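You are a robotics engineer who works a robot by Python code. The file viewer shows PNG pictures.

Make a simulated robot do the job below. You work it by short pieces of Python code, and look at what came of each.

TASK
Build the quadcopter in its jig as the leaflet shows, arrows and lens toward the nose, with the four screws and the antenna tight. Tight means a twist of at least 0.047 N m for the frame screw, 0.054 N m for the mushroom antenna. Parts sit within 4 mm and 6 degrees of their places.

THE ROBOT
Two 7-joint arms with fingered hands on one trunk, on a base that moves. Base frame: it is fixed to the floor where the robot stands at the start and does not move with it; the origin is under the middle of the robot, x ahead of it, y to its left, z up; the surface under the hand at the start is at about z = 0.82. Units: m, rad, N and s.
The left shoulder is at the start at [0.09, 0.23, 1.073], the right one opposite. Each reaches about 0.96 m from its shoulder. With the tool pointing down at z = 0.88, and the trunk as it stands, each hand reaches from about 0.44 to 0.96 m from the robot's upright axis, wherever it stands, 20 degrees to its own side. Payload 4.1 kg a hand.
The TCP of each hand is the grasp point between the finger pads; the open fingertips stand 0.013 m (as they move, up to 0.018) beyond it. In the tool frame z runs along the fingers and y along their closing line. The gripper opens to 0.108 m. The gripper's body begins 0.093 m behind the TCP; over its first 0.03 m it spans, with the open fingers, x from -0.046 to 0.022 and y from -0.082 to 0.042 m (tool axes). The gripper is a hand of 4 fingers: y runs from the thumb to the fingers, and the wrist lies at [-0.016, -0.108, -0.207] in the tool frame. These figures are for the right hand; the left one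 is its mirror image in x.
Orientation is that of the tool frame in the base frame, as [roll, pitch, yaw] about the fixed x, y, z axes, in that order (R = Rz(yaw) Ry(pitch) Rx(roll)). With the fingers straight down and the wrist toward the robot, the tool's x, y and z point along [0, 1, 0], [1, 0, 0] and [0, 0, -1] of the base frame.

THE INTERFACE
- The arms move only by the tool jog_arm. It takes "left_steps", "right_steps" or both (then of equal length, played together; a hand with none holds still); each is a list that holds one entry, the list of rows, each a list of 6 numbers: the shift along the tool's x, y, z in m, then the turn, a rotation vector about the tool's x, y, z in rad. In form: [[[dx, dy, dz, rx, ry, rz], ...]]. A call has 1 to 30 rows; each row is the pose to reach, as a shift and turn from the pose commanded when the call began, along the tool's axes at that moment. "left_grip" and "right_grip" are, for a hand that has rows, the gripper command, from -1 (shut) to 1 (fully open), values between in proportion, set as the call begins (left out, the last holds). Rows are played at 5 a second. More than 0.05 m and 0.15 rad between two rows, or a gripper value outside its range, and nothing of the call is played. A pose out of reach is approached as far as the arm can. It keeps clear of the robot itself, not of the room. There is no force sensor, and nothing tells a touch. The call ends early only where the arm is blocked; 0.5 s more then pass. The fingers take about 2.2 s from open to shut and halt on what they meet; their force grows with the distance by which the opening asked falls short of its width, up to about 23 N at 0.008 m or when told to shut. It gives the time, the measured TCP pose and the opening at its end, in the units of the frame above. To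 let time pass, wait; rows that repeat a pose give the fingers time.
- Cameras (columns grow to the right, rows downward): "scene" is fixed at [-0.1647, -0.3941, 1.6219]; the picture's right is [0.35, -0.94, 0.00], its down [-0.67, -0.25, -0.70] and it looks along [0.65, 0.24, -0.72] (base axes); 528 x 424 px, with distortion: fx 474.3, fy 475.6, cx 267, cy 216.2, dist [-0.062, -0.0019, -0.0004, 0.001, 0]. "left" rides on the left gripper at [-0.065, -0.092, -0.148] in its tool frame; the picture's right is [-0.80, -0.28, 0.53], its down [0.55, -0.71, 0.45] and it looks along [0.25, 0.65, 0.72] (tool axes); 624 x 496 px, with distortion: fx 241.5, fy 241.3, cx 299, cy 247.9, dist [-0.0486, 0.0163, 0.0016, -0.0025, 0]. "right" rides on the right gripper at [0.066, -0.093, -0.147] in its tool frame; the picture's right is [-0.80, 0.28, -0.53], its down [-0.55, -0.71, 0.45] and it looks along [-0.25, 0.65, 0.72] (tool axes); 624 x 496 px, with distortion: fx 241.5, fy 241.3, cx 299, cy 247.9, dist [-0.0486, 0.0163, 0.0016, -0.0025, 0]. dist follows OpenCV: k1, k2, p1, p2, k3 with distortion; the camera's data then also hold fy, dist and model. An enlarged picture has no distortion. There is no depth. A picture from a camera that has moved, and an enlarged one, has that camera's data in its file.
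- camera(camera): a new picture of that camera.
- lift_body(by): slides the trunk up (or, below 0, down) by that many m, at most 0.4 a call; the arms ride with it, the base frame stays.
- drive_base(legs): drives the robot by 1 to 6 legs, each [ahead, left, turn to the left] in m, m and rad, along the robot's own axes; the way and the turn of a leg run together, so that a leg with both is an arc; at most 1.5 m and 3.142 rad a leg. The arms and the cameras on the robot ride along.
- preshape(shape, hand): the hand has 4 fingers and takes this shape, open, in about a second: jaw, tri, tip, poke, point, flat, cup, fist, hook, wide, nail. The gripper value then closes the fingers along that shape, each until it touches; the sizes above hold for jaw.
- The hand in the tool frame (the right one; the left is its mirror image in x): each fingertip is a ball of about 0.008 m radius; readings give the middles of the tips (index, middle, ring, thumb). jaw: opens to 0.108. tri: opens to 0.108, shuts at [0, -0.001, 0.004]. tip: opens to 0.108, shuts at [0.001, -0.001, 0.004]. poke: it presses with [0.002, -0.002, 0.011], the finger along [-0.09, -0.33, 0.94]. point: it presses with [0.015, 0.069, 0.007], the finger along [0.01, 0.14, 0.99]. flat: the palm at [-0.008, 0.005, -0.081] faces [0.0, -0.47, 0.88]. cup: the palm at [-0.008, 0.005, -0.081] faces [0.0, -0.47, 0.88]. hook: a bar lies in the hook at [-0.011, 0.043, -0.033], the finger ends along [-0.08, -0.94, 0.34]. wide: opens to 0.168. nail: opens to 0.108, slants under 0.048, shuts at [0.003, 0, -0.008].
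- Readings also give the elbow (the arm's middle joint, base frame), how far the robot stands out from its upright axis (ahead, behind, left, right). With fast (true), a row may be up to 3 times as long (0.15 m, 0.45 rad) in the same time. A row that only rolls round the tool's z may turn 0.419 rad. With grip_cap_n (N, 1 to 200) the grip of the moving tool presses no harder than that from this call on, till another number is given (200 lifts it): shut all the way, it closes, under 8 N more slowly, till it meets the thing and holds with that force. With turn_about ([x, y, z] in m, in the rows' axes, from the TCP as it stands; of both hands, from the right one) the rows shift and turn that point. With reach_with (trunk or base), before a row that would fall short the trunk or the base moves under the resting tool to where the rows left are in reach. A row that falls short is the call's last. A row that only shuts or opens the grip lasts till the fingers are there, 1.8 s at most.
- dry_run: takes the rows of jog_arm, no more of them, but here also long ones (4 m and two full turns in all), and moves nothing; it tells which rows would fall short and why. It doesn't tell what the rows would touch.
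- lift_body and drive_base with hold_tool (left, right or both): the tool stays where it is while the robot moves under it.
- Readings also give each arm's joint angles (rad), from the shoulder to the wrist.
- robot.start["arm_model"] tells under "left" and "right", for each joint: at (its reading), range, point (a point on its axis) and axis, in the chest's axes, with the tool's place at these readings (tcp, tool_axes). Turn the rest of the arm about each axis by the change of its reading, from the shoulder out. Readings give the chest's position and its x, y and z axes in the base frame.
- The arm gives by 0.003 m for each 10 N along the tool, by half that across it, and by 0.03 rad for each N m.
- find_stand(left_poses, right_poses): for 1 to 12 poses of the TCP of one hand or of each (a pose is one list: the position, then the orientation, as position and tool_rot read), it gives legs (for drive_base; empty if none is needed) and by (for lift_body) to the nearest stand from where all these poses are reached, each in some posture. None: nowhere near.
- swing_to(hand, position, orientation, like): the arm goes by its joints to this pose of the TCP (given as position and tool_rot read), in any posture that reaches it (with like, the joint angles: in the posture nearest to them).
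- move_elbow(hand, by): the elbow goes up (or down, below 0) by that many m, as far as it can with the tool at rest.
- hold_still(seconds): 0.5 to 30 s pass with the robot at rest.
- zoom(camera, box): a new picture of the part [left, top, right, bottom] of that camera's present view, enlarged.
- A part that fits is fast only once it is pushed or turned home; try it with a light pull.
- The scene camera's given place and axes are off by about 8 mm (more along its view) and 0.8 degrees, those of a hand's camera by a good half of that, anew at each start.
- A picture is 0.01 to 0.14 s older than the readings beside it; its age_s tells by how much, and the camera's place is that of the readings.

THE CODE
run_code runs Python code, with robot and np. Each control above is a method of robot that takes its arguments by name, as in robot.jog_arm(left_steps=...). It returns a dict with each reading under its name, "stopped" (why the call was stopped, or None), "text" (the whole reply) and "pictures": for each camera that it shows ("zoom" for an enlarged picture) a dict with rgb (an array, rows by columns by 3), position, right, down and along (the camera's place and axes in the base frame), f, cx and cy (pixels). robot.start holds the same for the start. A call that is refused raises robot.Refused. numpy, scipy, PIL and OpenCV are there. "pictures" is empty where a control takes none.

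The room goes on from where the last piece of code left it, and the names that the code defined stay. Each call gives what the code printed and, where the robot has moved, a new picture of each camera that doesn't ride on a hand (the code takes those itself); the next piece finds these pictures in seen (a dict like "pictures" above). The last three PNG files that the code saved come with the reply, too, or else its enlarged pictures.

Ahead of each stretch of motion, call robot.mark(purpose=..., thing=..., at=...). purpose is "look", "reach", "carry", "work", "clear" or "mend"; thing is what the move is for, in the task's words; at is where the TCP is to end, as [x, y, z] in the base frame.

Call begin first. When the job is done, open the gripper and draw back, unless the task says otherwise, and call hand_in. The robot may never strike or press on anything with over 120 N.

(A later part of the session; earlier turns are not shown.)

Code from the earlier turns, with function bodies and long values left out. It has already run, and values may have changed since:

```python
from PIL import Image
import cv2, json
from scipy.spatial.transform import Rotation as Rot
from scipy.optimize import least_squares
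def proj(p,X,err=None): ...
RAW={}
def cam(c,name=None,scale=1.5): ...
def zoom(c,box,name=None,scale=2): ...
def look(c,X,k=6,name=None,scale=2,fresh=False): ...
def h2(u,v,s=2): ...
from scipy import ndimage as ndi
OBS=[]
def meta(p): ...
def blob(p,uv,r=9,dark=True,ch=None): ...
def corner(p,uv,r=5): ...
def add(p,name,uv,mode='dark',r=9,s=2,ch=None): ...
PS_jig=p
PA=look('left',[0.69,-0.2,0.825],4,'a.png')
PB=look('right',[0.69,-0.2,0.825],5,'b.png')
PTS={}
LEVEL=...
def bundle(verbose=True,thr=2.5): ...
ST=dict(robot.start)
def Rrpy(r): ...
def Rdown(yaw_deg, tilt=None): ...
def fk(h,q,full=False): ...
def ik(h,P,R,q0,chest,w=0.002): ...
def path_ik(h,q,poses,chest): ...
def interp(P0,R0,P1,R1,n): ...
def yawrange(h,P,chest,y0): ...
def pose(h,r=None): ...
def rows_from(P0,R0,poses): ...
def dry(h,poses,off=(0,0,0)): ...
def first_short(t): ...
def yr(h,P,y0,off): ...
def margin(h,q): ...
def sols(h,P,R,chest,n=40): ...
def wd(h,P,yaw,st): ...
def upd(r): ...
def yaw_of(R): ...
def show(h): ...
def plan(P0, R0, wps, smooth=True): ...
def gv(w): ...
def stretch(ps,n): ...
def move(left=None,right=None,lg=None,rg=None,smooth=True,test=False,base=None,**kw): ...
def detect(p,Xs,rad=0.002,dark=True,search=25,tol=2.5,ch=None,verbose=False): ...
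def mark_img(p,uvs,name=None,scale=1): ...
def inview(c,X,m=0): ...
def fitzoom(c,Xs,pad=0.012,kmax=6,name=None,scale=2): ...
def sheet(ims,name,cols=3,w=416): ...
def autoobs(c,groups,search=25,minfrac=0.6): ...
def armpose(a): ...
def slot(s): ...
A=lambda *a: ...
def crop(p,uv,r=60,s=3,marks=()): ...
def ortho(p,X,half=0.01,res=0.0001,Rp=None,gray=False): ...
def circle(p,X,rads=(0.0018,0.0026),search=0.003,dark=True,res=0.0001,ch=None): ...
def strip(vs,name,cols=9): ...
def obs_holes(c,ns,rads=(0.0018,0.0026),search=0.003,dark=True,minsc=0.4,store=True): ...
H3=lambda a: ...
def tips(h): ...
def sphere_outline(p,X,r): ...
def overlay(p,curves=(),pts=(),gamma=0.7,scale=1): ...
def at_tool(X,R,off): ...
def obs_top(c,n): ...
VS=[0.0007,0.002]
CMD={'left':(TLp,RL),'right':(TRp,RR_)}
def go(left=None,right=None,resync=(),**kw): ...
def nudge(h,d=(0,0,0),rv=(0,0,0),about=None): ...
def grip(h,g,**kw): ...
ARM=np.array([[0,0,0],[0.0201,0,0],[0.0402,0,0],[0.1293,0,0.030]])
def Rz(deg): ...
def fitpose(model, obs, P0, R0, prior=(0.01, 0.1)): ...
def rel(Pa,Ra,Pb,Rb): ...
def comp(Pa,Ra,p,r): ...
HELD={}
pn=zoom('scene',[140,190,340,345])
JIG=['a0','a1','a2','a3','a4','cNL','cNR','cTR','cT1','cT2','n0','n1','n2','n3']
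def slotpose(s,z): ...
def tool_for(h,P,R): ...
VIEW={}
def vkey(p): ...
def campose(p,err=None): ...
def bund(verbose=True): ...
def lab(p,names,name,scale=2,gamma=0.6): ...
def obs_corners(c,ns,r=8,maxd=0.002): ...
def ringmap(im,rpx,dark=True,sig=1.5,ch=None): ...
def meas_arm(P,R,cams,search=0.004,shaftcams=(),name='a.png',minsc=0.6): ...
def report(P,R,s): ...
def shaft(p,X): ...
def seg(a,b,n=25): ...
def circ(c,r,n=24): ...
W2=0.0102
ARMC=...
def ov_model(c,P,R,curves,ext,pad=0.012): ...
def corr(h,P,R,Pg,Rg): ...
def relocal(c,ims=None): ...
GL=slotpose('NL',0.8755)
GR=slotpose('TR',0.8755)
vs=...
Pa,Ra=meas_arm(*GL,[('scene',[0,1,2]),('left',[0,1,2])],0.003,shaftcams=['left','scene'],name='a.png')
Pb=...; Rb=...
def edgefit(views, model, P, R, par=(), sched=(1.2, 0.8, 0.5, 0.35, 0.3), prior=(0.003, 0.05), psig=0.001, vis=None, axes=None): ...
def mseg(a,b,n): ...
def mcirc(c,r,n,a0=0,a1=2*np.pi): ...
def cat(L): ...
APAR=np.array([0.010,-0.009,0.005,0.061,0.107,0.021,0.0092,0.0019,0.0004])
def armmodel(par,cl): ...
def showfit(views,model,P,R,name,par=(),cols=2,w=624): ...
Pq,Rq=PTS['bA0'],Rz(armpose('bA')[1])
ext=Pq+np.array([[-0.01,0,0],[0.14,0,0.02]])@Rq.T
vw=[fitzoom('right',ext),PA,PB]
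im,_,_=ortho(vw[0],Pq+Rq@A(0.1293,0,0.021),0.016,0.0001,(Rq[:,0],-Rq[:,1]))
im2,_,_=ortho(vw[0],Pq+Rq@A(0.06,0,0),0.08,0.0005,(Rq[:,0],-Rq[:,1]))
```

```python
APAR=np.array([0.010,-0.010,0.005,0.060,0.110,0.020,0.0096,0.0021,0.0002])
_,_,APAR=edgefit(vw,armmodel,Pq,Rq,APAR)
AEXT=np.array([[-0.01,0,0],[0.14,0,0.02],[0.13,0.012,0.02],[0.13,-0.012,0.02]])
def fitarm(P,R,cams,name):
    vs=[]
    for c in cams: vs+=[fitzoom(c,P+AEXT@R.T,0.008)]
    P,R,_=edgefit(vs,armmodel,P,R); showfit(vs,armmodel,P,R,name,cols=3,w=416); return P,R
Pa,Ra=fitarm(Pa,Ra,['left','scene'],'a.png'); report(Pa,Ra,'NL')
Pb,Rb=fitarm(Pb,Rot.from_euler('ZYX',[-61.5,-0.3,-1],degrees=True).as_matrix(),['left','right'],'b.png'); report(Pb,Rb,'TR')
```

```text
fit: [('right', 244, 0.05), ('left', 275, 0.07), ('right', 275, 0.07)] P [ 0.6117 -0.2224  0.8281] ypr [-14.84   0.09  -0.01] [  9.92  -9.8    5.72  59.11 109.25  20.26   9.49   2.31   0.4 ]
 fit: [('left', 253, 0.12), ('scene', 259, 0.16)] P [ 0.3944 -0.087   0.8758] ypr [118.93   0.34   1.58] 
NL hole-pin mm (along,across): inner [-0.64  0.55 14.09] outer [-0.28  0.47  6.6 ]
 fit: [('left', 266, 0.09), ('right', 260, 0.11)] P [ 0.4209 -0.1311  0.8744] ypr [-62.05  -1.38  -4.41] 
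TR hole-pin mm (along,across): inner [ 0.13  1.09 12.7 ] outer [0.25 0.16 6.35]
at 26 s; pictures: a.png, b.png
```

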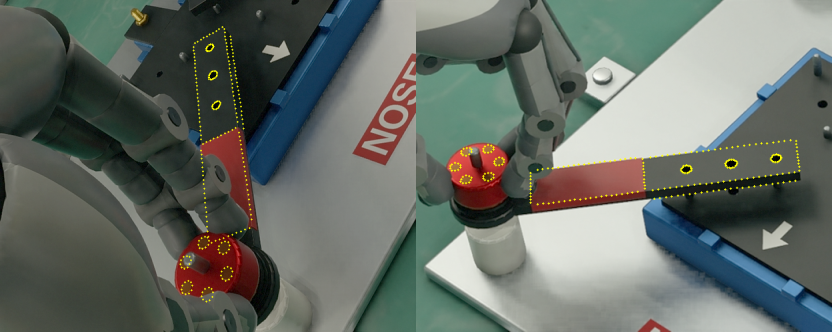

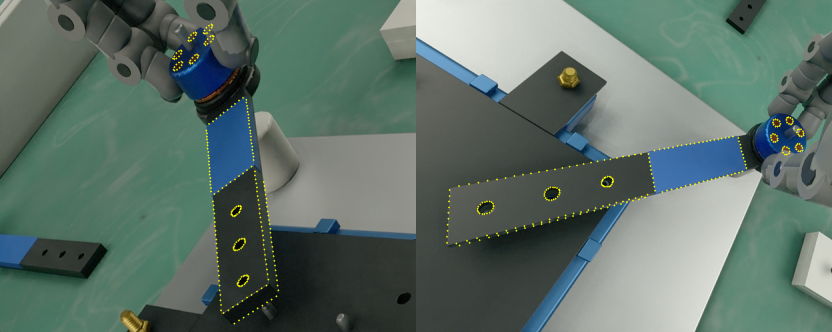

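```python
def down(h,P,R,s,z1,z2,v=0.003):
    return [(*corr(h,P,R,*slotpose(s,z1)),0.004,0.05),(*corr(h,P,R,*slotpose(s,z1)),),(*corr(h,P,R,*slotpose(s,z2)),v)]
r=go(left=down('left',Pa,Ra,'NL',0.8758,0.869),right=down('right',Pb,Rb,'TR',0.8758,0.869))
def loc1(c,corners=(),holes=(),holes2=()):
    global OBS
    cam(c); n0=len(OBS); vs=[]
    import io,contextlib
    with contextlib.redirect_stdout(io.StringIO()):
        for g in corners: vs+=obs_corners(c,g)
        for g in holes: vs+=obs_holes(c,g,(0.002,0.0027),minsc=0.75)
        for g in holes2: vs+=obs_holes(c,g,(0.002,0.0027),dark=None,minsc=0.8)
    new=OBS[n0:]; k=vkey(RAW[c]); 
    def res(x):
        VIEW[k]=x; return np.r_[np.concatenate([(proj(p,PTS[n])-uv)/0.6 for p,uv,n in new]),x/np.array([VS[0]]*3+[VS[1]]*3)]
    s=least_squares(res,np.zeros(6),x_scale=0.001,loss='cauchy',f_scale=2); e=np.linalg.norm(res(s.x)[:-6].reshape(-1,2),axis=1)*0.6
    OBS[n0:]=[o for o,ee in zip(new,e) if ee<2.5]
    print('loc',c,len(new),'pts, med px %.2f'%np.median(e),'bad',[o[2] for o,ee in zip(new,e) if ee>=2.5],np.round(s.x*1000,1)); return vs
ARW=['a0','a1','a2','a3','a4']; NOSE=JIG[-4:]; KK=['k0','k1','k2','k3']
def locboth():
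    cam('scene'); loc1('left',[ARW+['cT1','cT2'],NOSE],[['hTL','hNR']]); loc1('right',[['cT1','cT2'],KK],[H3('bA')],[['hTL']])
locboth()
Pa,Ra=fitarm(*slotpose('NL',0.869),['left','scene'],'a.png'); report(Pa,Ra,'NL')
Pb,Rb=fitarm(*slotpose('TR',0.869),['left','right'],'b.png'); report(Pb,Rb,'TR')
sheet([overlay(fitzoom(c,[PTS['t'+s],PTS['s'+s]],0.012),gamma=0.5) for c,s in [('left','NL'),('right','TR')]],'c.png',2,624)
```

```text
err mm [-0.7452  0.7075  2.1109] mrad [-4.9 -1.3 -5.3] | left t 27.8 [0.3301 0.0263 0.8873] yaw -48.52 z [ 0.0243 -0.026  -0.9994] w 0.0163 q [ 1.46  0.89 -1.56  2.31 -2.36  0.93 -1.97] el [0.3289, 0.4229, 1.2203]
 err mm [0.094  1.3243 0.1008] mrad [-0.3  2.4  0.4] | right t 27.8 [ 0.4835 -0.2447  0.8875] yaw -11.32 z [ 0.0284  0.032  -0.9991] w 0.0163 q [ 0.51  0.84 -0.68  2.26  0.4  -1.66  1.24] el [0.1694, -0.4957, 0.968]
loc left 13 pts, med px 0.61 bad [] [-0.2  0.6  0.4  3.   3.   2.3]
loc right 10 pts, med px 0.99 bad ['cT1', 'cT2'] [-0.9  0.9  1.   0.3  0.9 -1. ]
 fit: [('left', 251, 0.11), ('scene', 252, 0.24)] P [ 0.394  -0.0865  0.8688] ypr [119.05  -0.31   0.06] 
NL hole-pin mm (along,across): inner [-0.01  0.65  7.07] outer [0.35 0.67 0.03]
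 fit: [('left', 139, 0.24), ('right', 185, 0.17)] P [ 0.4217 -0.1311  0.868 ] ypr [-61.26  -0.54   2.77] 
TR hole-pin mm (along,across): inner [0.52 1.78 6.26] outer [ 0.67  1.4  -0.68]
at 28 s; pictures: scene, a.png, b.png, c.png
```

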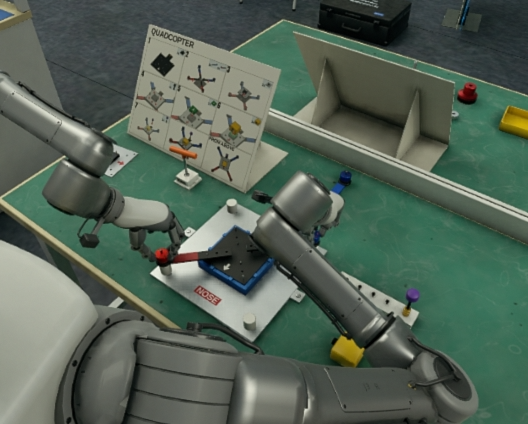

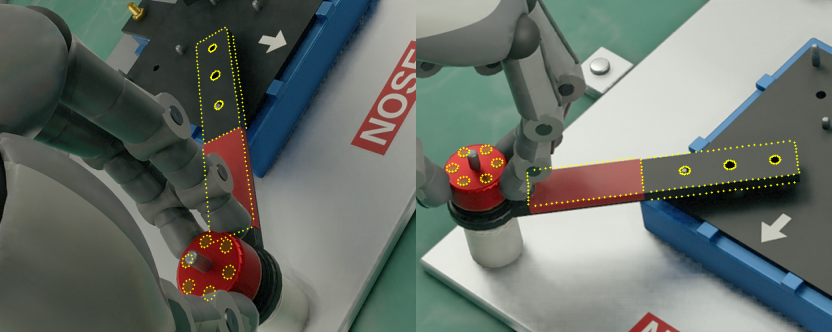

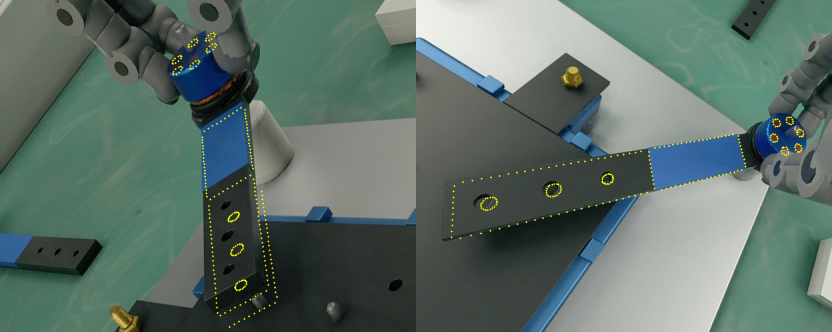

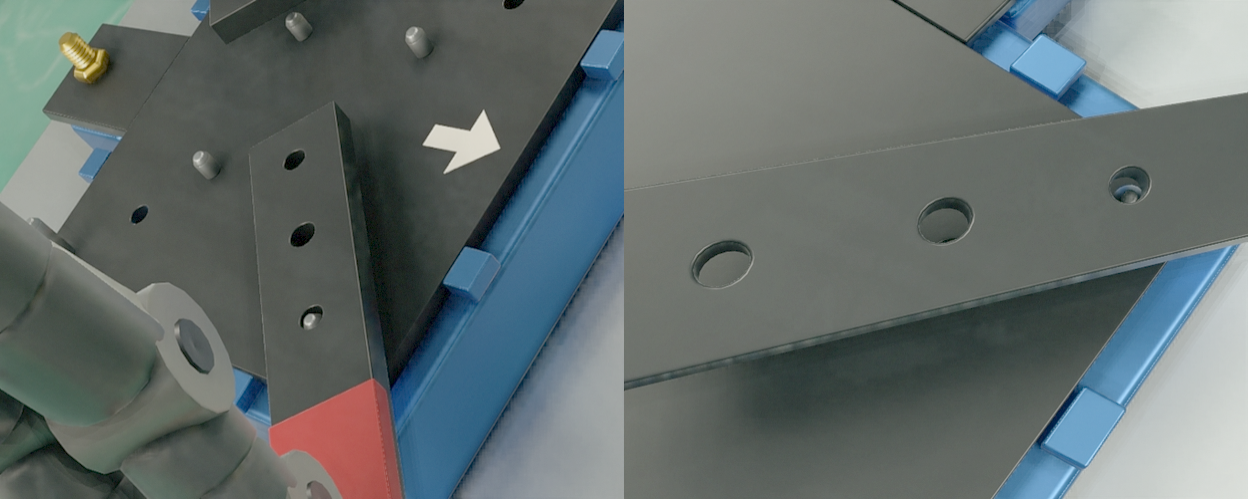

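```python
P_,R_=slotpose('TR',0.877); R_=R_@Rot.from_euler('y',3.5,degrees=True).as_matrix()
Pb,Rb=meas_arm(P_,R_,[('scene',[0]),('left',[0,1,2]),('right',[0,1,2],None)],0.005,shaftcams=['right'],name='a.png'); report(Pb,Rb,'TR')
Pb,Rb=fitarm(Pb,Rb,['left','right'],'b.png'); report(Pb,Rb,'TR')
print('bottom of outer hole - pin',slotpose('TR',0)[1].T@(Pb+Rb@A(0.0402,0,-0.006)-PTS['tTR'])*1000)
p=look('right',PTS['tTR'],6); Image.fromarray(overlay(p,[proj(p,Pb+circ([0.0402,0,-0.006],0.00225)@Rb.T),proj(p,circ(PTS['tTR'],0.001,12))],gamma=0.5,scale=1.5)).save('c.png')
```

```text
scene 0 [-0.2  0.8] 0.88 | left 0 [-0.7  2.3] 0.8 | left 1 [-0.4  1.7] 0.79 | left 2 [-0.1  1.2] 0.81 | right 0 [0.9 0.7] 0.87 | right 1 [0.7 1. ] 0.89 | right 2 [0.6 0.9] 0.87 | 
res mm [0.36 0.2  0.36 0.78 0.24 0.2  0.1  0.23]
hole0 [ 0.4208 -0.1305  0.876 ] yaw/pitch/roll deg [-61.     3.52   1.38]
TR hole-pin mm (along,across): inner [-0.45  1.3  14.31] outer [-0.38  1.1   4.52]
 fit: [('left', 254, 0.17), ('right', 261, 0.14)] P [ 0.4209 -0.1305  0.8758] ypr [-61.34   2.81   1.13] 
TR hole-pin mm (along,across): inner [-0.41  1.39 14.07] outer [-0.31  0.96  4.77]
bottom of outer hole - pin [-0.5998  1.0821 -1.2181]
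at 28 s; pictures: a.png, b.png, c.png
```

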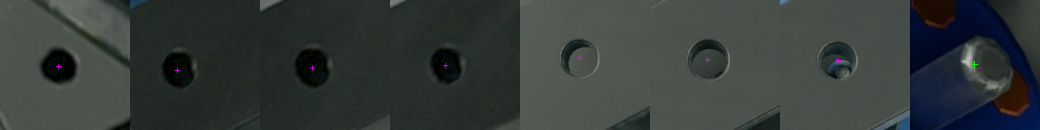

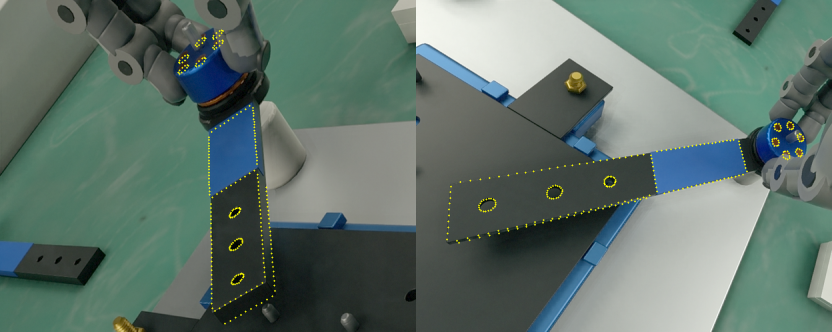

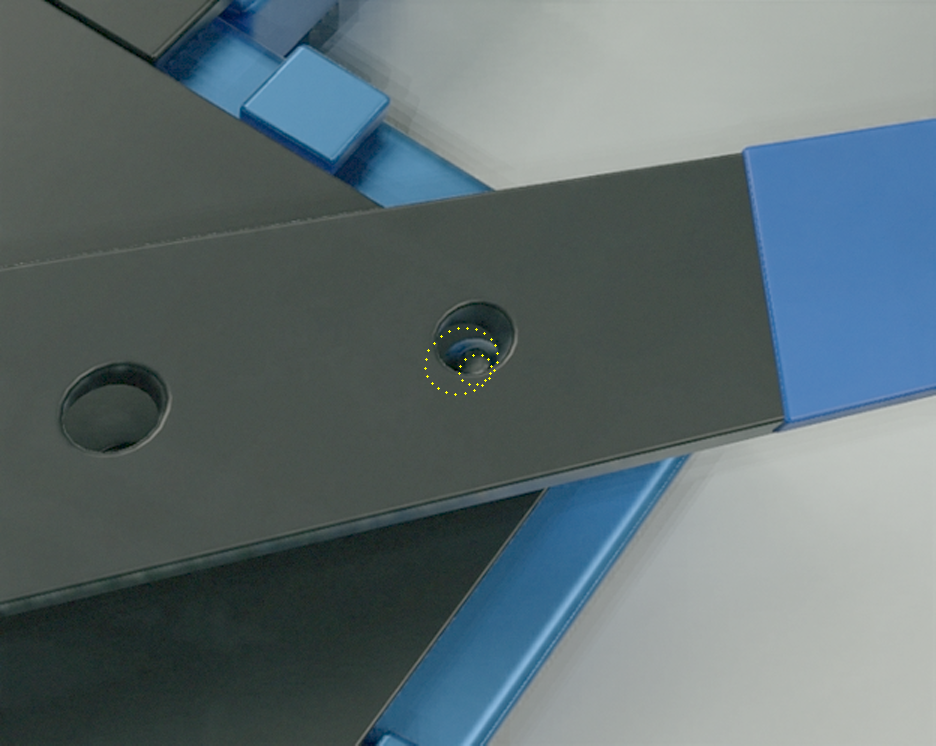

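```python
Rs=slotpose('TR',0)[1]
tr=nudge('right',Rs@A(0.0005,-0.0012,0),(0,0,np.radians(0.4)),about=PTS['tTR'])
Rn=slotpose('NL',0)[1]
l1=nudge('left',Rn@A(-0.0001,-0.0005,0)); l2=(l1[0]-A(0,0,0.0075),l1[1])
r=go(left=[l1,(*l2,0.003)],right=[tr])
locboth()
Pa,Ra=meas_arm(*slotpose('NL',0.862),[('scene',[0,1,2],None),('left',[0,1,2],None)],0.004,shaftcams=['scene'],name='a.png')
Pa,Ra=fitarm(Pa,Ra,['left','scene'],'a.png'); report(Pa,Ra,'NL')
Pb,Rb=meas_arm(*slotpose('TR',0.872),[('left',[0,1]),('right',[0,1],None)],0.007,shaftcams=['right'],name='b.png')
Pb,Rb=fitarm(Pb,Rb,['left','right'],'b.png'); report(Pb,Rb,'TR')
sheet([overlay(fitzoom(c,[PTS['t'+s],PTS['s'+s]],0.012),gamma=0.5) for c,s in [('left','NL'),('right','TR')]],'c.png',2,624)
```

```text
err mm [-0.6307  0.2517  1.9109] mrad [-7.2 -3.3 -5.3] | left t 29.5 [0.3307 0.026  0.8796] yaw -48.52 z [ 0.0263 -0.0282 -0.9993] w 0.0163 q [ 1.45  0.89 -1.56  2.3  -2.38  0.93 -1.97] el [0.3289, 0.4227, 1.2166]
 err mm [-0.5571 -0.2622 -1.7992] mrad [-2.1 -1.3 -6.7] | right t 29.5 [ 0.4826 -0.247   0.8856] yaw -11.33 z [ 0.0321  0.0303 -0.999 ] w 0.0164 q [ 0.51  0.85 -0.68  2.26  0.4  -1.66  1.24] el [0.1692, -0.4971, 0.9688]
loc left 13 pts, med px 0.89 bad ['n2', 'n3'] [-0.9  0.5  1.2  2.4 -0.4  1.2]
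loc right 10 pts, med px 0.19 bad [] [-0.1 -0.3 -0.4 -0.7 -1.9  0.2]
scene 0 [-0.5  0.1] 0.94 | scene 1 [-0.4  0.1] 0.96 | scene 2 [-0.4 -0.1] 0.69 | left 0 [-0.7  0.4] 0.85 | left 1 [-0.5  0.3] 0.93 | left 2 [-0.7  0.3] 0.57 | 
res mm [0.1  0.11 0.08 0.09 0.04 0.09]
hole0 [ 0.3945 -0.0862  0.8616] yaw/pitch/roll deg [119.38  -0.5   -0.87]
 fit: [('left', 247, 0.1), ('scene', 252, 0.14)] P [ 0.3941 -0.0861  0.862 ] ypr [118.86   0.14   0.36] 
NL hole-pin mm (along,across): inner [0.23 0.38 0.27] outer [ 0.59  0.26 -7.08]
left 0 [-2.2  2.5] 0.89 | left 1 [-2.9  2.9] 0.88 | right 0 [ 0.2 -0.6] 0.93 | right 1 [-0.2 -0.5] 0.93 | 
res mm [0.13 0.13 0.11 0.06 0.03]
hole0 [ 0.4204 -0.1315  0.8699] yaw/pitch/roll deg [-61.46   1.07   0.11]
 fit: [('left', 265, 0.1), ('right', 261, 0.09)] P [ 0.4204 -0.1315  0.8698] ypr [-61.77   0.36   0.65] 
TR hole-pin mm (along,across): inner [0.2  0.49 8.07] outer [ 0.35 -0.25  0.5 ]
at 30 s; pictures: scene, a.png, b.png, c.png
```

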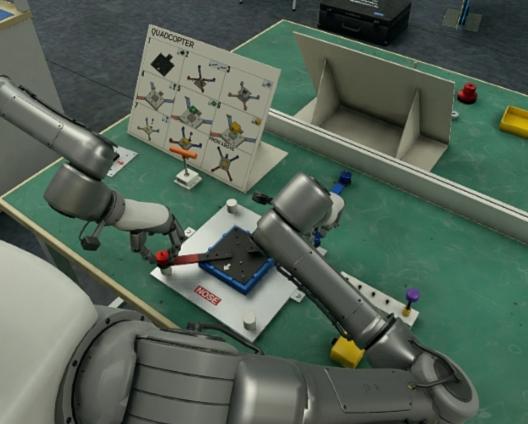

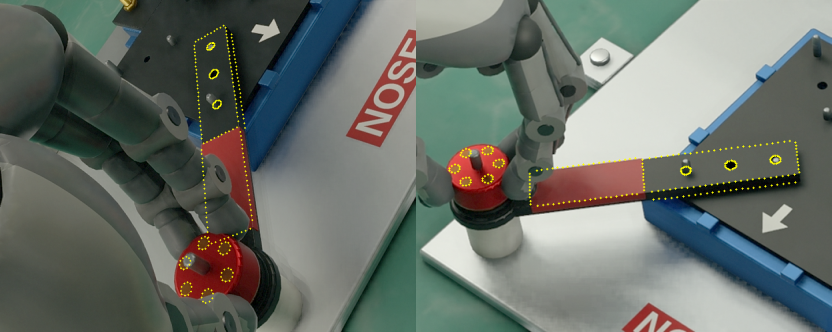

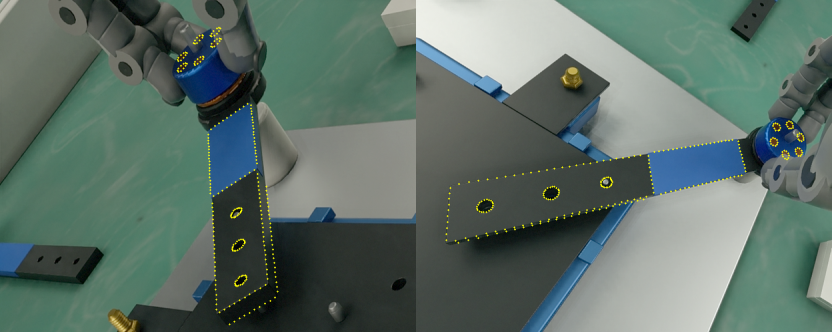

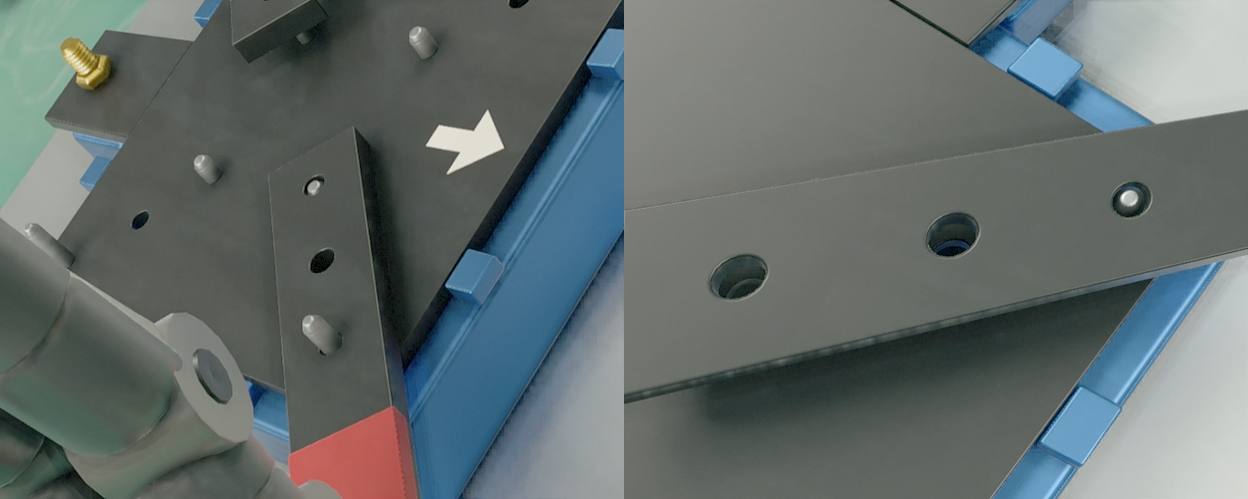

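```python
t1=nudge('right',Rs@A(-0.0002,0.0001,0),(0,0,np.radians(0.75)),about=PTS['tTR']); t2=(t1[0]-A(0,0,0.0085),t1[1])
r=go(left=[CMD['left']],right=[t1,(*t2,0.003)],lg=gv(0.05))
locboth()
Pa,Ra=fitarm(Pa,Ra,['left','scene'],'a.png'); report(Pa,Ra,'NL')
Pb,Rb=fitarm(*slotpose('TR',0.862),['left','right'],'b.png'); report(Pb,Rb,'TR')
sheet([overlay(fitzoom(c,[PTS['t'+s],PTS['s'+s]],0.012),gamma=0.5) for c,s in [('left','TR'),('right','TR')]],'c.png',2,624)
```

```text
err mm [-0.1307  0.6517  1.7109] mrad [-7.2 -3.3 -5.3] | left t 31.2 [0.3312 0.0264 0.8794] yaw -48.52 z [ 0.0263 -0.0282 -0.9993] w 0.0515 q [ 1.45  0.89 -1.56  2.3  -2.38  0.92 -1.97] el [0.3262, 0.4258, 1.2174]
 err mm [-0.4939  1.136  -1.5992] mrad [-3.5  2.  -2.7] | right t 31.2 [ 0.4837 -0.2448  0.8773] yaw -10.35 z [ 0.0283  0.0294 -0.9992] w 0.0168 q [ 0.5   0.85 -0.69  2.25  0.39 -1.63  1.22] el [0.1634, -0.4962, 0.9681]
loc left 13 pts, med px 5.48 bad ['a0', 'a1', 'a2', 'a3', 'a4', 'n0', 'hNR'] [-0.6  0.3 -1.6 -0.5 -0.1 -0.5]
loc right 9 pts, med px 0.58 bad ['cT1'] [-0.2 -1.  -0.1 -0.1 -1.6  0.9]
 fit: [('left', 250, 0.19), ('scene', 256, 0.15)] P [ 0.3934 -0.0864  0.8623] ypr [118.12   0.74   0.55] 
NL hole-pin mm (along,across): inner [0.42 1.15 0.59] outer [ 0.77  0.52 -7.19]
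 fit: [('left', 257, 0.18), ('right', 254, 0.17)] P [ 0.4204 -0.1317  0.863 ] ypr [-60.89   0.32  -0.59] 
TR hole-pin mm (along,across): inner [0.45 0.36 1.33] outer [ 0.6   0.24 -6.22]
at 31 s; pictures: scene, a.png, b.png, c.png
```

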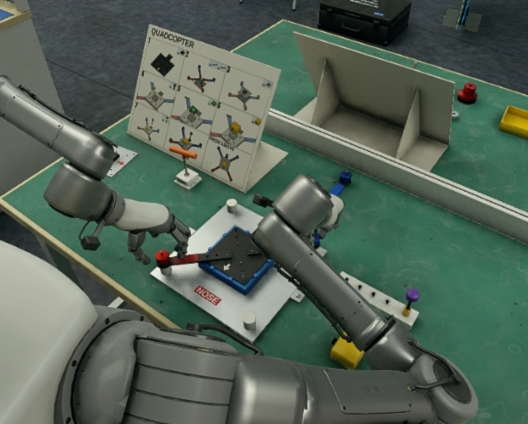

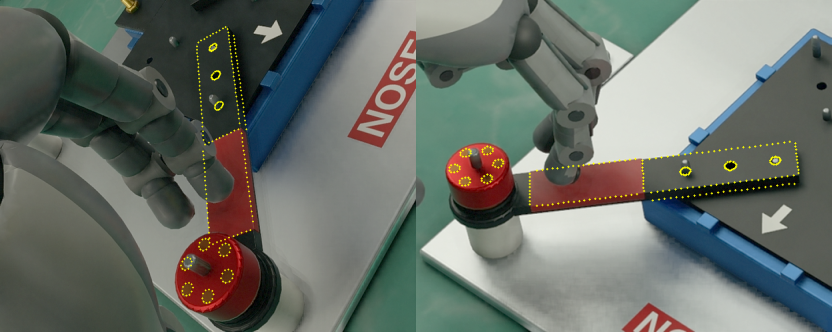

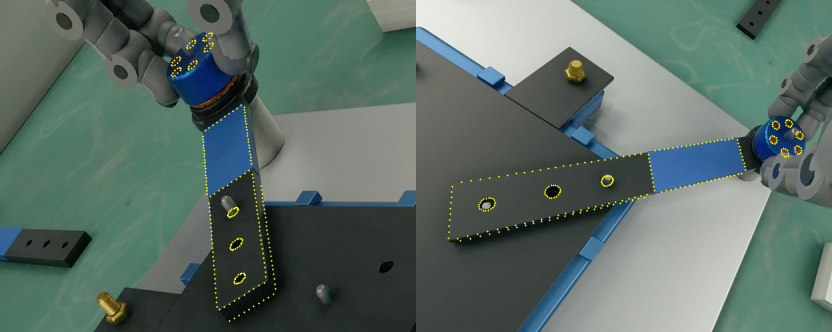

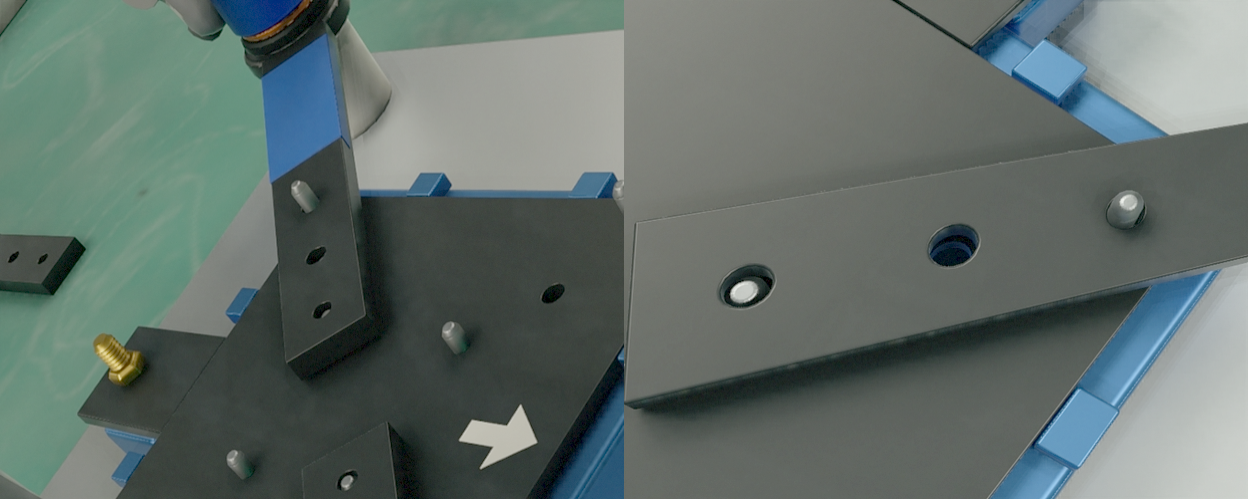

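```python
k=vkey(RAW['left']); OBS[:]=[o for o in OBS if vkey(o[0])!=k]; VIEW.pop(k,None)
robot.mark(purpose='clear',thing='blue arm and red arm',at=[0.484,-0.245,0.93])
r=grip('right',gv(0.052))
r=go(left=[(*nudge('left',(0,0,0.04)),0.02),(A(0.35,0.11,0.96),Rdown(-35))],right=[(CMD['right'][0]+A(0,0,0.055),Rdown(-10),0.02)])
r=upd(robot.move_elbow(hand='right',by=0.12)); show('right')
bund()
Mb=PTS['bAm'].copy(); RG=Rdown(25); T=at_tool([Mb[0],Mb[1],0.845],RG,[0.001,-0.001,0])
robot.mark(purpose='reach',thing='second blue arm',at=T.tolist())
w=[(T+A(0,0,0.06),RG)]
_=go(right=w+[(T,RG),(T+A(0,0,0.06),RG),(A(0.543,-0.03,0.905),Rdown(69)),(A(0.543,-0.03,0.875),Rdown(69))],test=True)
r=go(right=w,resync=['right'])
cam('right','a.png',1); cam('left','b.png',1); cam('scene'); p=look('scene',[0.41,-0.107,0.87],3,'c.png')
```

```text
right t 32.8 [ 0.4837 -0.2449  0.876 ] yaw -10.40 z [ 0.0282  0.0284 -0.9992] w 0.0515 q [ 0.5   0.85 -0.69  2.25  0.39 -1.62  1.22] el [0.1654, -0.4953, 0.9649]
[[0.0085, 0.0324, 0.0035], [-0.0101, 0.0342, 0.0042], [-0.0264, -0.0074, -0.0603], [-0.0023, -0.0334, 0.0019]]
 err mm [2.  1.2 3.3] mrad [-2.1 -2.9 -7.9] | left t 34.7 [0.352  0.1112 0.9633] yaw -35.45 z [ 0.0029 -0.0021 -1.    ] w 0.0515 q [ 1.58  1.19 -1.53  2.36 -2.1   0.93 -2.01] el [0.2549, 0.4975, 1.2928]
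 err mm [ 1.2061  1.436  -1.6992] mrad [-0.5 -2.6 -6.3] | right t 34.7 [ 0.4854 -0.2445  0.9322] yaw -10.36 z [ 0.0026 -0.0005 -1.    ] w 0.0522 q [ 0.61  0.86 -0.64  2.29  0.52 -1.77  1.22] el [0.1953, -0.4948, 0.9942]
right t 35.9 [ 0.4852 -0.2449  0.9321] yaw -10.36 z [ 0.0022 -0.0024 -1.    ] w 0.0522 q [ 0.9   1.15 -1.06  2.33  0.65 -1.52  1.54] el [0.2089, -0.5401, 1.1184]
rms px 0.4184954109566837 n 289
scene [-8.8855 -3.919   9.5961 -3.9364 -0.7446  7.7089] sd [1.7 1.9 2.2 0.7 1.3 1.3]
left [ 2.3475 -3.4201  3.6245  0.8336  6.9404 -2.1919] sd [1.5 1.3 1.9 1.4 1.2 1.5]
right [-2.4604  0.2171 -6.1458  3.6226  0.164  -3.8493] sd [1.5 1.3 2.  1.2 1.2 1.4]
outliers []
view noise rms [0.4545 0.5865 0.566  0.9035 1.1556 0.9413] pt sd [0.7883 0.8062 2.5588]
22 rows: ['every row is in reach']
 err mm [ 0.2204  0.7216 -2.1   ] mrad [-3.3  4.6 -1.1] | right t 38.1 [ 0.7372 -0.2549  0.9029] yaw 24.94 z [-0.0046 -0.0033 -1.    ] w 0.0522 q [ 1.17  0.81 -1.1   1.23  1.25 -0.89  0.23] el [0.3197, -0.4305, 1.1272]
at 38 s; pictures: scene, a.png, b.png, c.png
```

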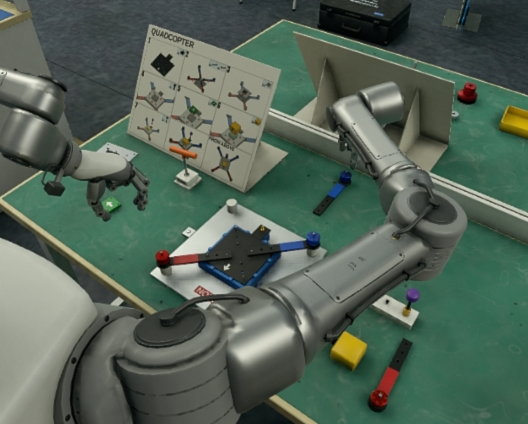

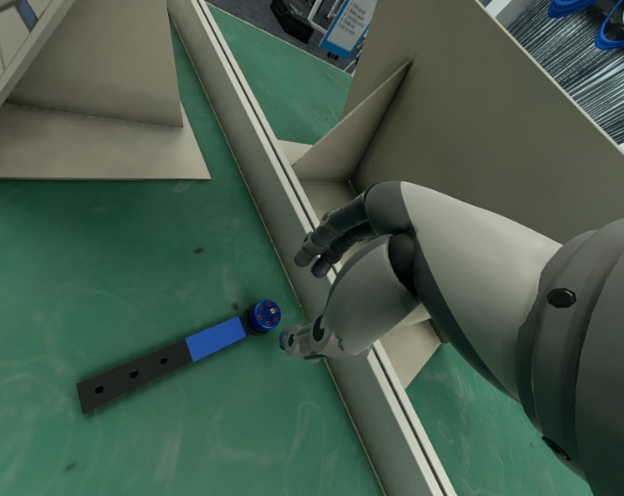

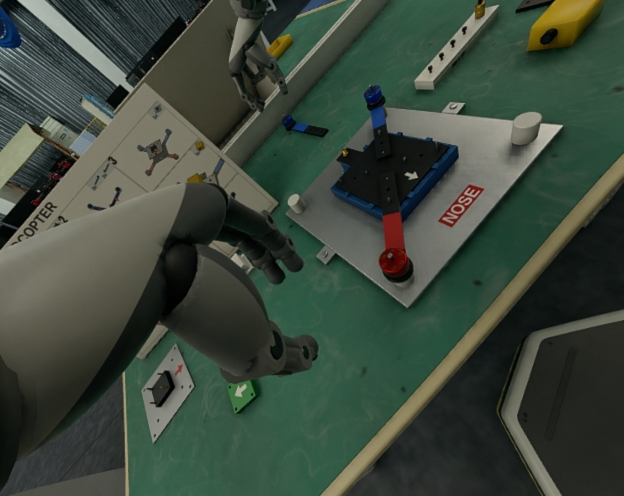

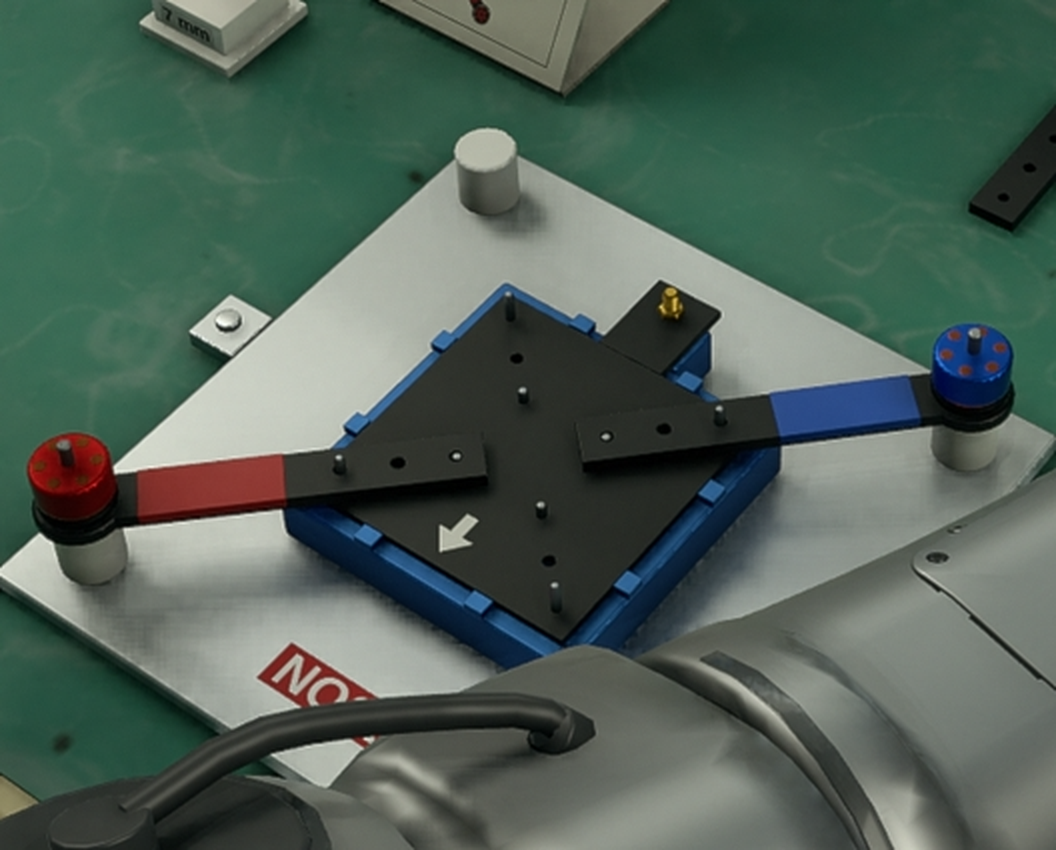

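```python
vs=obs_holes('right',H3('bA'))+obs_holes('left',H3('bA'),search=0.005,minsc=0.8)
PATCH={}
def addpatch(n,p,X,half):
    PATCH[n]=(p,half); PTS[n]=np.array(X,float); OBS.append((meta(p),proj(p,PTS[n]),n))
def hp(im,s):
    g=np.log(im.astype(np.float32).mean(2)+12); return (ndi.gaussian_filter(g,s*0.12+0.6)-ndi.gaussian_filter(g,s)).astype(np.float32)
def obs_patch(c,n,search=0.005,minsc=0.75,p=None):
    ref,half=PATCH[n]; X=PTS[n]
    if not all(inview(c,X+A(a,b,0)*half*0.7,1) for a in(-1,1) for b in(-1,1)): return None
    res=half/50; p=p or fitzoom(c,[X],half*1.5+search); t=hp(ortho(ref,X,half,res)[0],15); im,to3,_=ortho(p,X,half+search,res)
    s=cv2.matchTemplate(hp(im,15),t,cv2.TM_CCOEFF_NORMED); k=np.unravel_index(np.argmax(s),s.shape); q=np.array([k[1],k[0]],float)
    if min(k)==0 or max(k)==s.shape[0]-1 or s[k]<minsc: print('x',n,round(float(s[k]),2),end=' '); return None
    for ax,(a,b) in enumerate([(s[k[0],k[1]-1],s[k[0],k[1]+1]),(s[k[0]-1,k[1]],s[k[0]+1,k[1]])]): q[ax]+=0.5*(a-b)/(a+b-2*s[k])
    Y=to3(q+t.shape[0]//2); OBS.append((meta(p),proj(p,Y),n)); print(n,np.round((Y-X)[:2]*1000,1),round(float(s[k]),2),end=' '); return Y
addpatch('P_arrow',PS_jig,(PTS['a0']+PTS['a3']+PTS['a4']+PTS['a1']+PTS['a2'])/5,0.010); LEVEL[1].append('P_arrow')
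nl=[g for g in LEVEL if 'n0' in g][0]
addpatch('P_NO',pn,(PTS['n0']+PTS['n3'])*0.375+(PTS['n1']+PTS['n2'])*0.125,0.014); addpatch('P_SE',pn,(PTS['n0']+PTS['n3'])*0.125+(PTS['n1']+PTS['n2'])*0.375,0.014); nl+=['P_NO','P_SE']
import io,contextlib
def solve_view(c):
    k=vkey(RAW[c]); new=[o for o in OBS if vkey(o[0])==k and o[2] in PTS]
    if not new: return
    def res(x):
        VIEW[k]=x; return np.r_[np.concatenate([(proj(p,PTS[n])-uv)/(0.3 if n[:2]=='P_' else 0.6) for p,uv,n in new]),x/np.array([VS[0]]*3+[VS[1]]*3)]
    s=least_squares(res,np.zeros(6),x_scale=0.001); s=least_squares(res,s.x,x_scale=0.001,loss='cauchy',f_scale=2); res(s.x); e=np.array([np.linalg.norm(proj(p,PTS[n])-uv) for p,uv,n in new])
    bad=[id(o) for o,ee in zip(new,e) if ee>=2.5]; OBS[:]=[o for o in OBS if id(o) not in bad]
    return 'loc %s %d pts, med px %.2f bad %s'%(c,len(new),np.median(e),[o[2] for o,ee in zip(new,e) if ee>=2.5]),np.round(s.x*1000,1)
def loc(c,patches=('P_arrow','P_NO','P_SE'),corners=(),holes=(),holes2=()):
    cam(c); vs=[]; k=vkey(RAW[c]); OBS[:]=[o for o in OBS if vkey(o[0])!=k]; VIEW.pop(k,None)
    for n in patches: obs_patch(c,n)
    with contextlib.redirect_stdout(io.StringIO()):
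        for g in holes: vs+=obs_holes(c,g,(0.002,0.0027),0.004,minsc=0.8)
        for g in holes2: vs+=obs_holes(c,g,(0.002,0.0027),0.004,dark=None,minsc=0.8)
        solve_view(c)
        for g in corners: vs+=obs_corners(c,g,r=6,maxd=0.0012)
    print(solve_view(c)); return vs
loc('left',corners=[['cT1','cT2'],KK],holes=[['hTL','hNR'],H3('bA')])
Mb=PTS['bAm']; print(Mb,pose('right')[0])
T=at_tool([Mb[0],Mb[1],0.845],RG,[0.001,-0.001,0])
r=go(right=[(T,RG,0.015)],resync=['right']); cam('right'); p=fitzoom('right',tips('right')[[0,1,3]],0.025,name='a.png',scale=1)
```

```text
right bA0 [ 1.09 -0.38] 2.2 0.96 | right bA1 [ 0.79 -0.39] 2.4 0.94 | right bA2 [ 0.62 -0.28] 2.1 0.95 | 
left bA0 [-0.7  0.4] 2.1 0.87 | left bA1 [-0.8  0.4] 2.4 0.88 | left bA2 [-0.88  0.46] 2.2 0.86 | 
P_arrow [-0.4 -0.1] 0.99 P_NO [-0.1 -0.4] 0.97 P_SE [-0.2 -0.5] 0.97 ('loc left 10 pts, med px 0.43 bad []', array([-0.5, -0.1, -0.6,  0.2, -1.1,  2.7]))
[ 0.7357 -0.2551  0.8578] [ 0.7372 -0.2549  0.9029]
 err mm [-1.7796  0.3216  0.7   ] mrad [-0.7 -3.2  5.9] | right t 39.5 [ 0.7352 -0.2553  0.8457] yaw 25.34 z [ 0.0032 -0.0007 -1.    ] w 0.0522 q [ 1.11  0.77 -1.13  1.17  1.23 -0.79  0.21] el [0.3164, -0.42, 1.0994]
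at 40 s; pictures: scene, a.png
```

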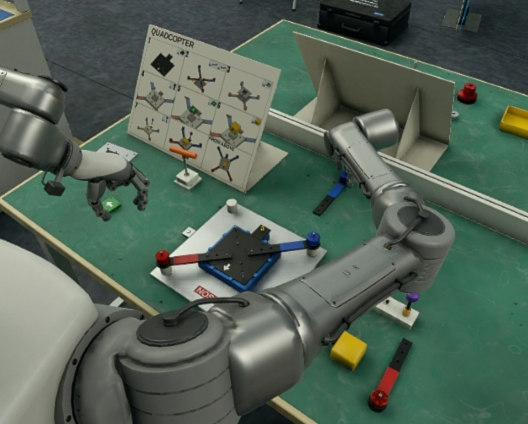

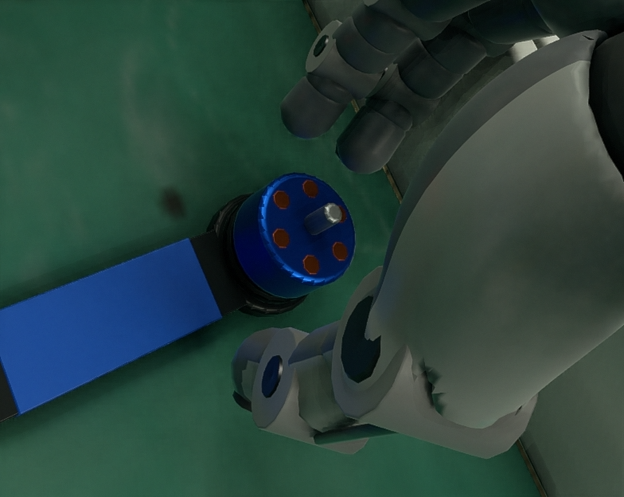

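```python
def close(h,g=-1,n=12,**kw):
    r=upd(robot.jog_arm(**{h+'_steps':[[[0.0]*6]*n],h+'_grip':g},**kw)); show(h); print(ST[h+'_fingertips']); return r
r=close('right',n=9)
robot.mark(purpose='carry',thing='second blue arm',at=(T+A(-0.02,0.02,0.07)).tolist())
r=go(right=[(*nudge('right',(0,0,0.03)),0.015),(*nudge('right',(-0.02,0.02,0.07)),0.025)])
cam('scene'); cam('right'); loc('left',corners=[['cT1','cT2']],holes=[['hTL','hNR']])
Pb,Rb=meas_arm(PTS['bA0']+pose('right')[0]-A(0.7352,-0.2553,0.8457),Rz(armpose('bA')[1]),[('scene',[0,1,2]),('left',[0,1,2]),('right',[0,1,2],None)],0.007,shaftcams=['right'],name='a.png',minsc=0.75)
Pb,Rb=fitarm(Pb,Rb,['left','right','scene'],'b.png'); HELD['right']=rel(*pose('right'),Pb,Rb)
```

```text
right t 43.0 [ 0.7353 -0.2552  0.8458] yaw 25.34 z [ 0.0032 -0.0007 -1.    ] w 0.0171 q [ 1.11  0.77 -1.13  1.17  1.23 -0.79  0.21] el [0.3164, -0.42, 1.0994]
[[0.0098, 0.0164, 0.004], [-0.0096, 0.0153, 0.0041], [-0.0274, -0.0049, -0.0716], [-0.0007, -0.0187, 0.0024]]
 err mm [-1.1796  0.4216  1.7   ] mrad [ 0.1 -5.   5.9] | right t 44.7 [ 0.7158 -0.2352  0.9167] yaw 25.34 z [ 0.005   0.0002 -1.    ] w 0.0171 q [ 1.16  0.86 -1.11  1.38  1.19 -0.9   0.36] el [0.3096, -0.4434, 1.1332]
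P_arrow [-0.4 -0.2] 0.99 P_NO [-0.2 -0.4] 0.97 P_SE [-0.2 -0.5] 0.97 ('loc left 7 pts, med px 0.31 bad []', array([-0.6,  0.5, -0.4,  1.7, -0.8,  2.2]))
scene 0 [-3.1  0.6] 0.96 | scene 1 [-3.   0.4] 0.95 | scene 2 [-2.9  0.2] 0.95 | left 0 [-4.3  4.8] 0.89 | left 1 [-4.2  4. ] 0.88 | left 2 [-4.   3.1] 0.87 | right 0 [0.3 0.9] 0.9 | right 1 [-0.1  0.7] 0.9 | right 2 [-0.4  0.4] 0.89 | 
res mm [0.36 0.44 0.5  0.16 0.32 0.48 0.19 0.15 0.28 0.05]
hole0 [ 0.5921 -0.2009  0.8964] yaw/pitch/roll deg [-16.07  -0.65  -2.43]
 fit: [('left', 275, 0.14), ('right', 240, 0.13), ('scene', 265, 0.24)] P [ 0.5918 -0.2009  0.8965] ypr [-15.91  -1.06  -1.53]
at 45 s; pictures: scene, a.png, b.png
```

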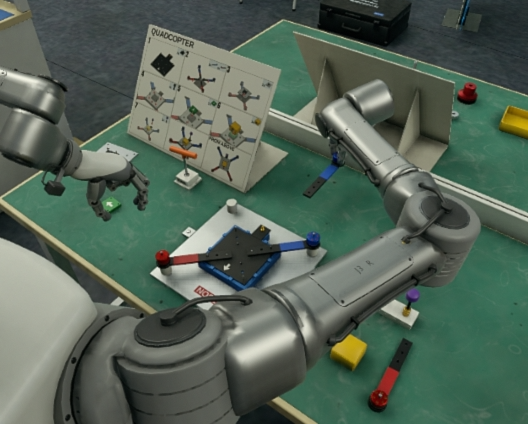

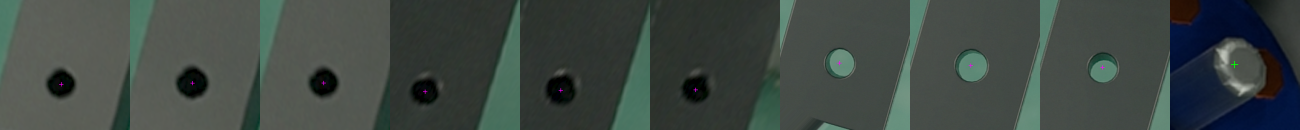

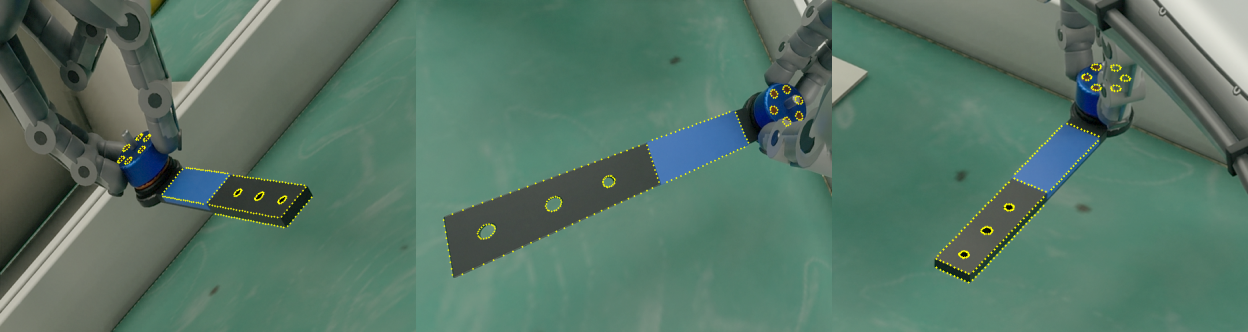

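```python
G=slotpose('TL',0.8775); Tg=tool_for('right',*G)
robot.mark(purpose='carry',thing='second blue arm to the tail left pins',at=Tg[0].tolist())
r=go(right=[(A(0.585,-0.125,0.917),Rdown(53),0.04),(Tg[0]+A(0,0,0.012),Tg[1],0.03),(*Tg,0.008)],resync=['right'])
cam('scene'); loc('left',corners=[['cT1','cT2']],holes=[['hNR']]); cam('right','a.png',1); cam('left','b.png',1)
```

```text
err mm [-0.2867  1.219   0.1099] mrad [ 2.8  4.1 -3.8] | right t 47.8 [ 0.5415 -0.0309  0.8955] yaw 70.35 z [-0.0297  0.0208 -0.9993] w 0.0165 q [ 1.16  0.78 -1.17  1.81  1.4  -0.9  -0.01] el [0.317, -0.4201, 1.1167]
P_arrow [-0.4 -0.2] 0.99 P_NO [-0.2 -0.5] 0.96 P_SE [-0.2 -0.6] 0.97 ('loc left 6 pts, med px 0.38 bad []', array([-0.5,  0.4, -0.4,  1.7, -1. ,  2.4]))
at 48 s; pictures: scene, a.png, b.png
```

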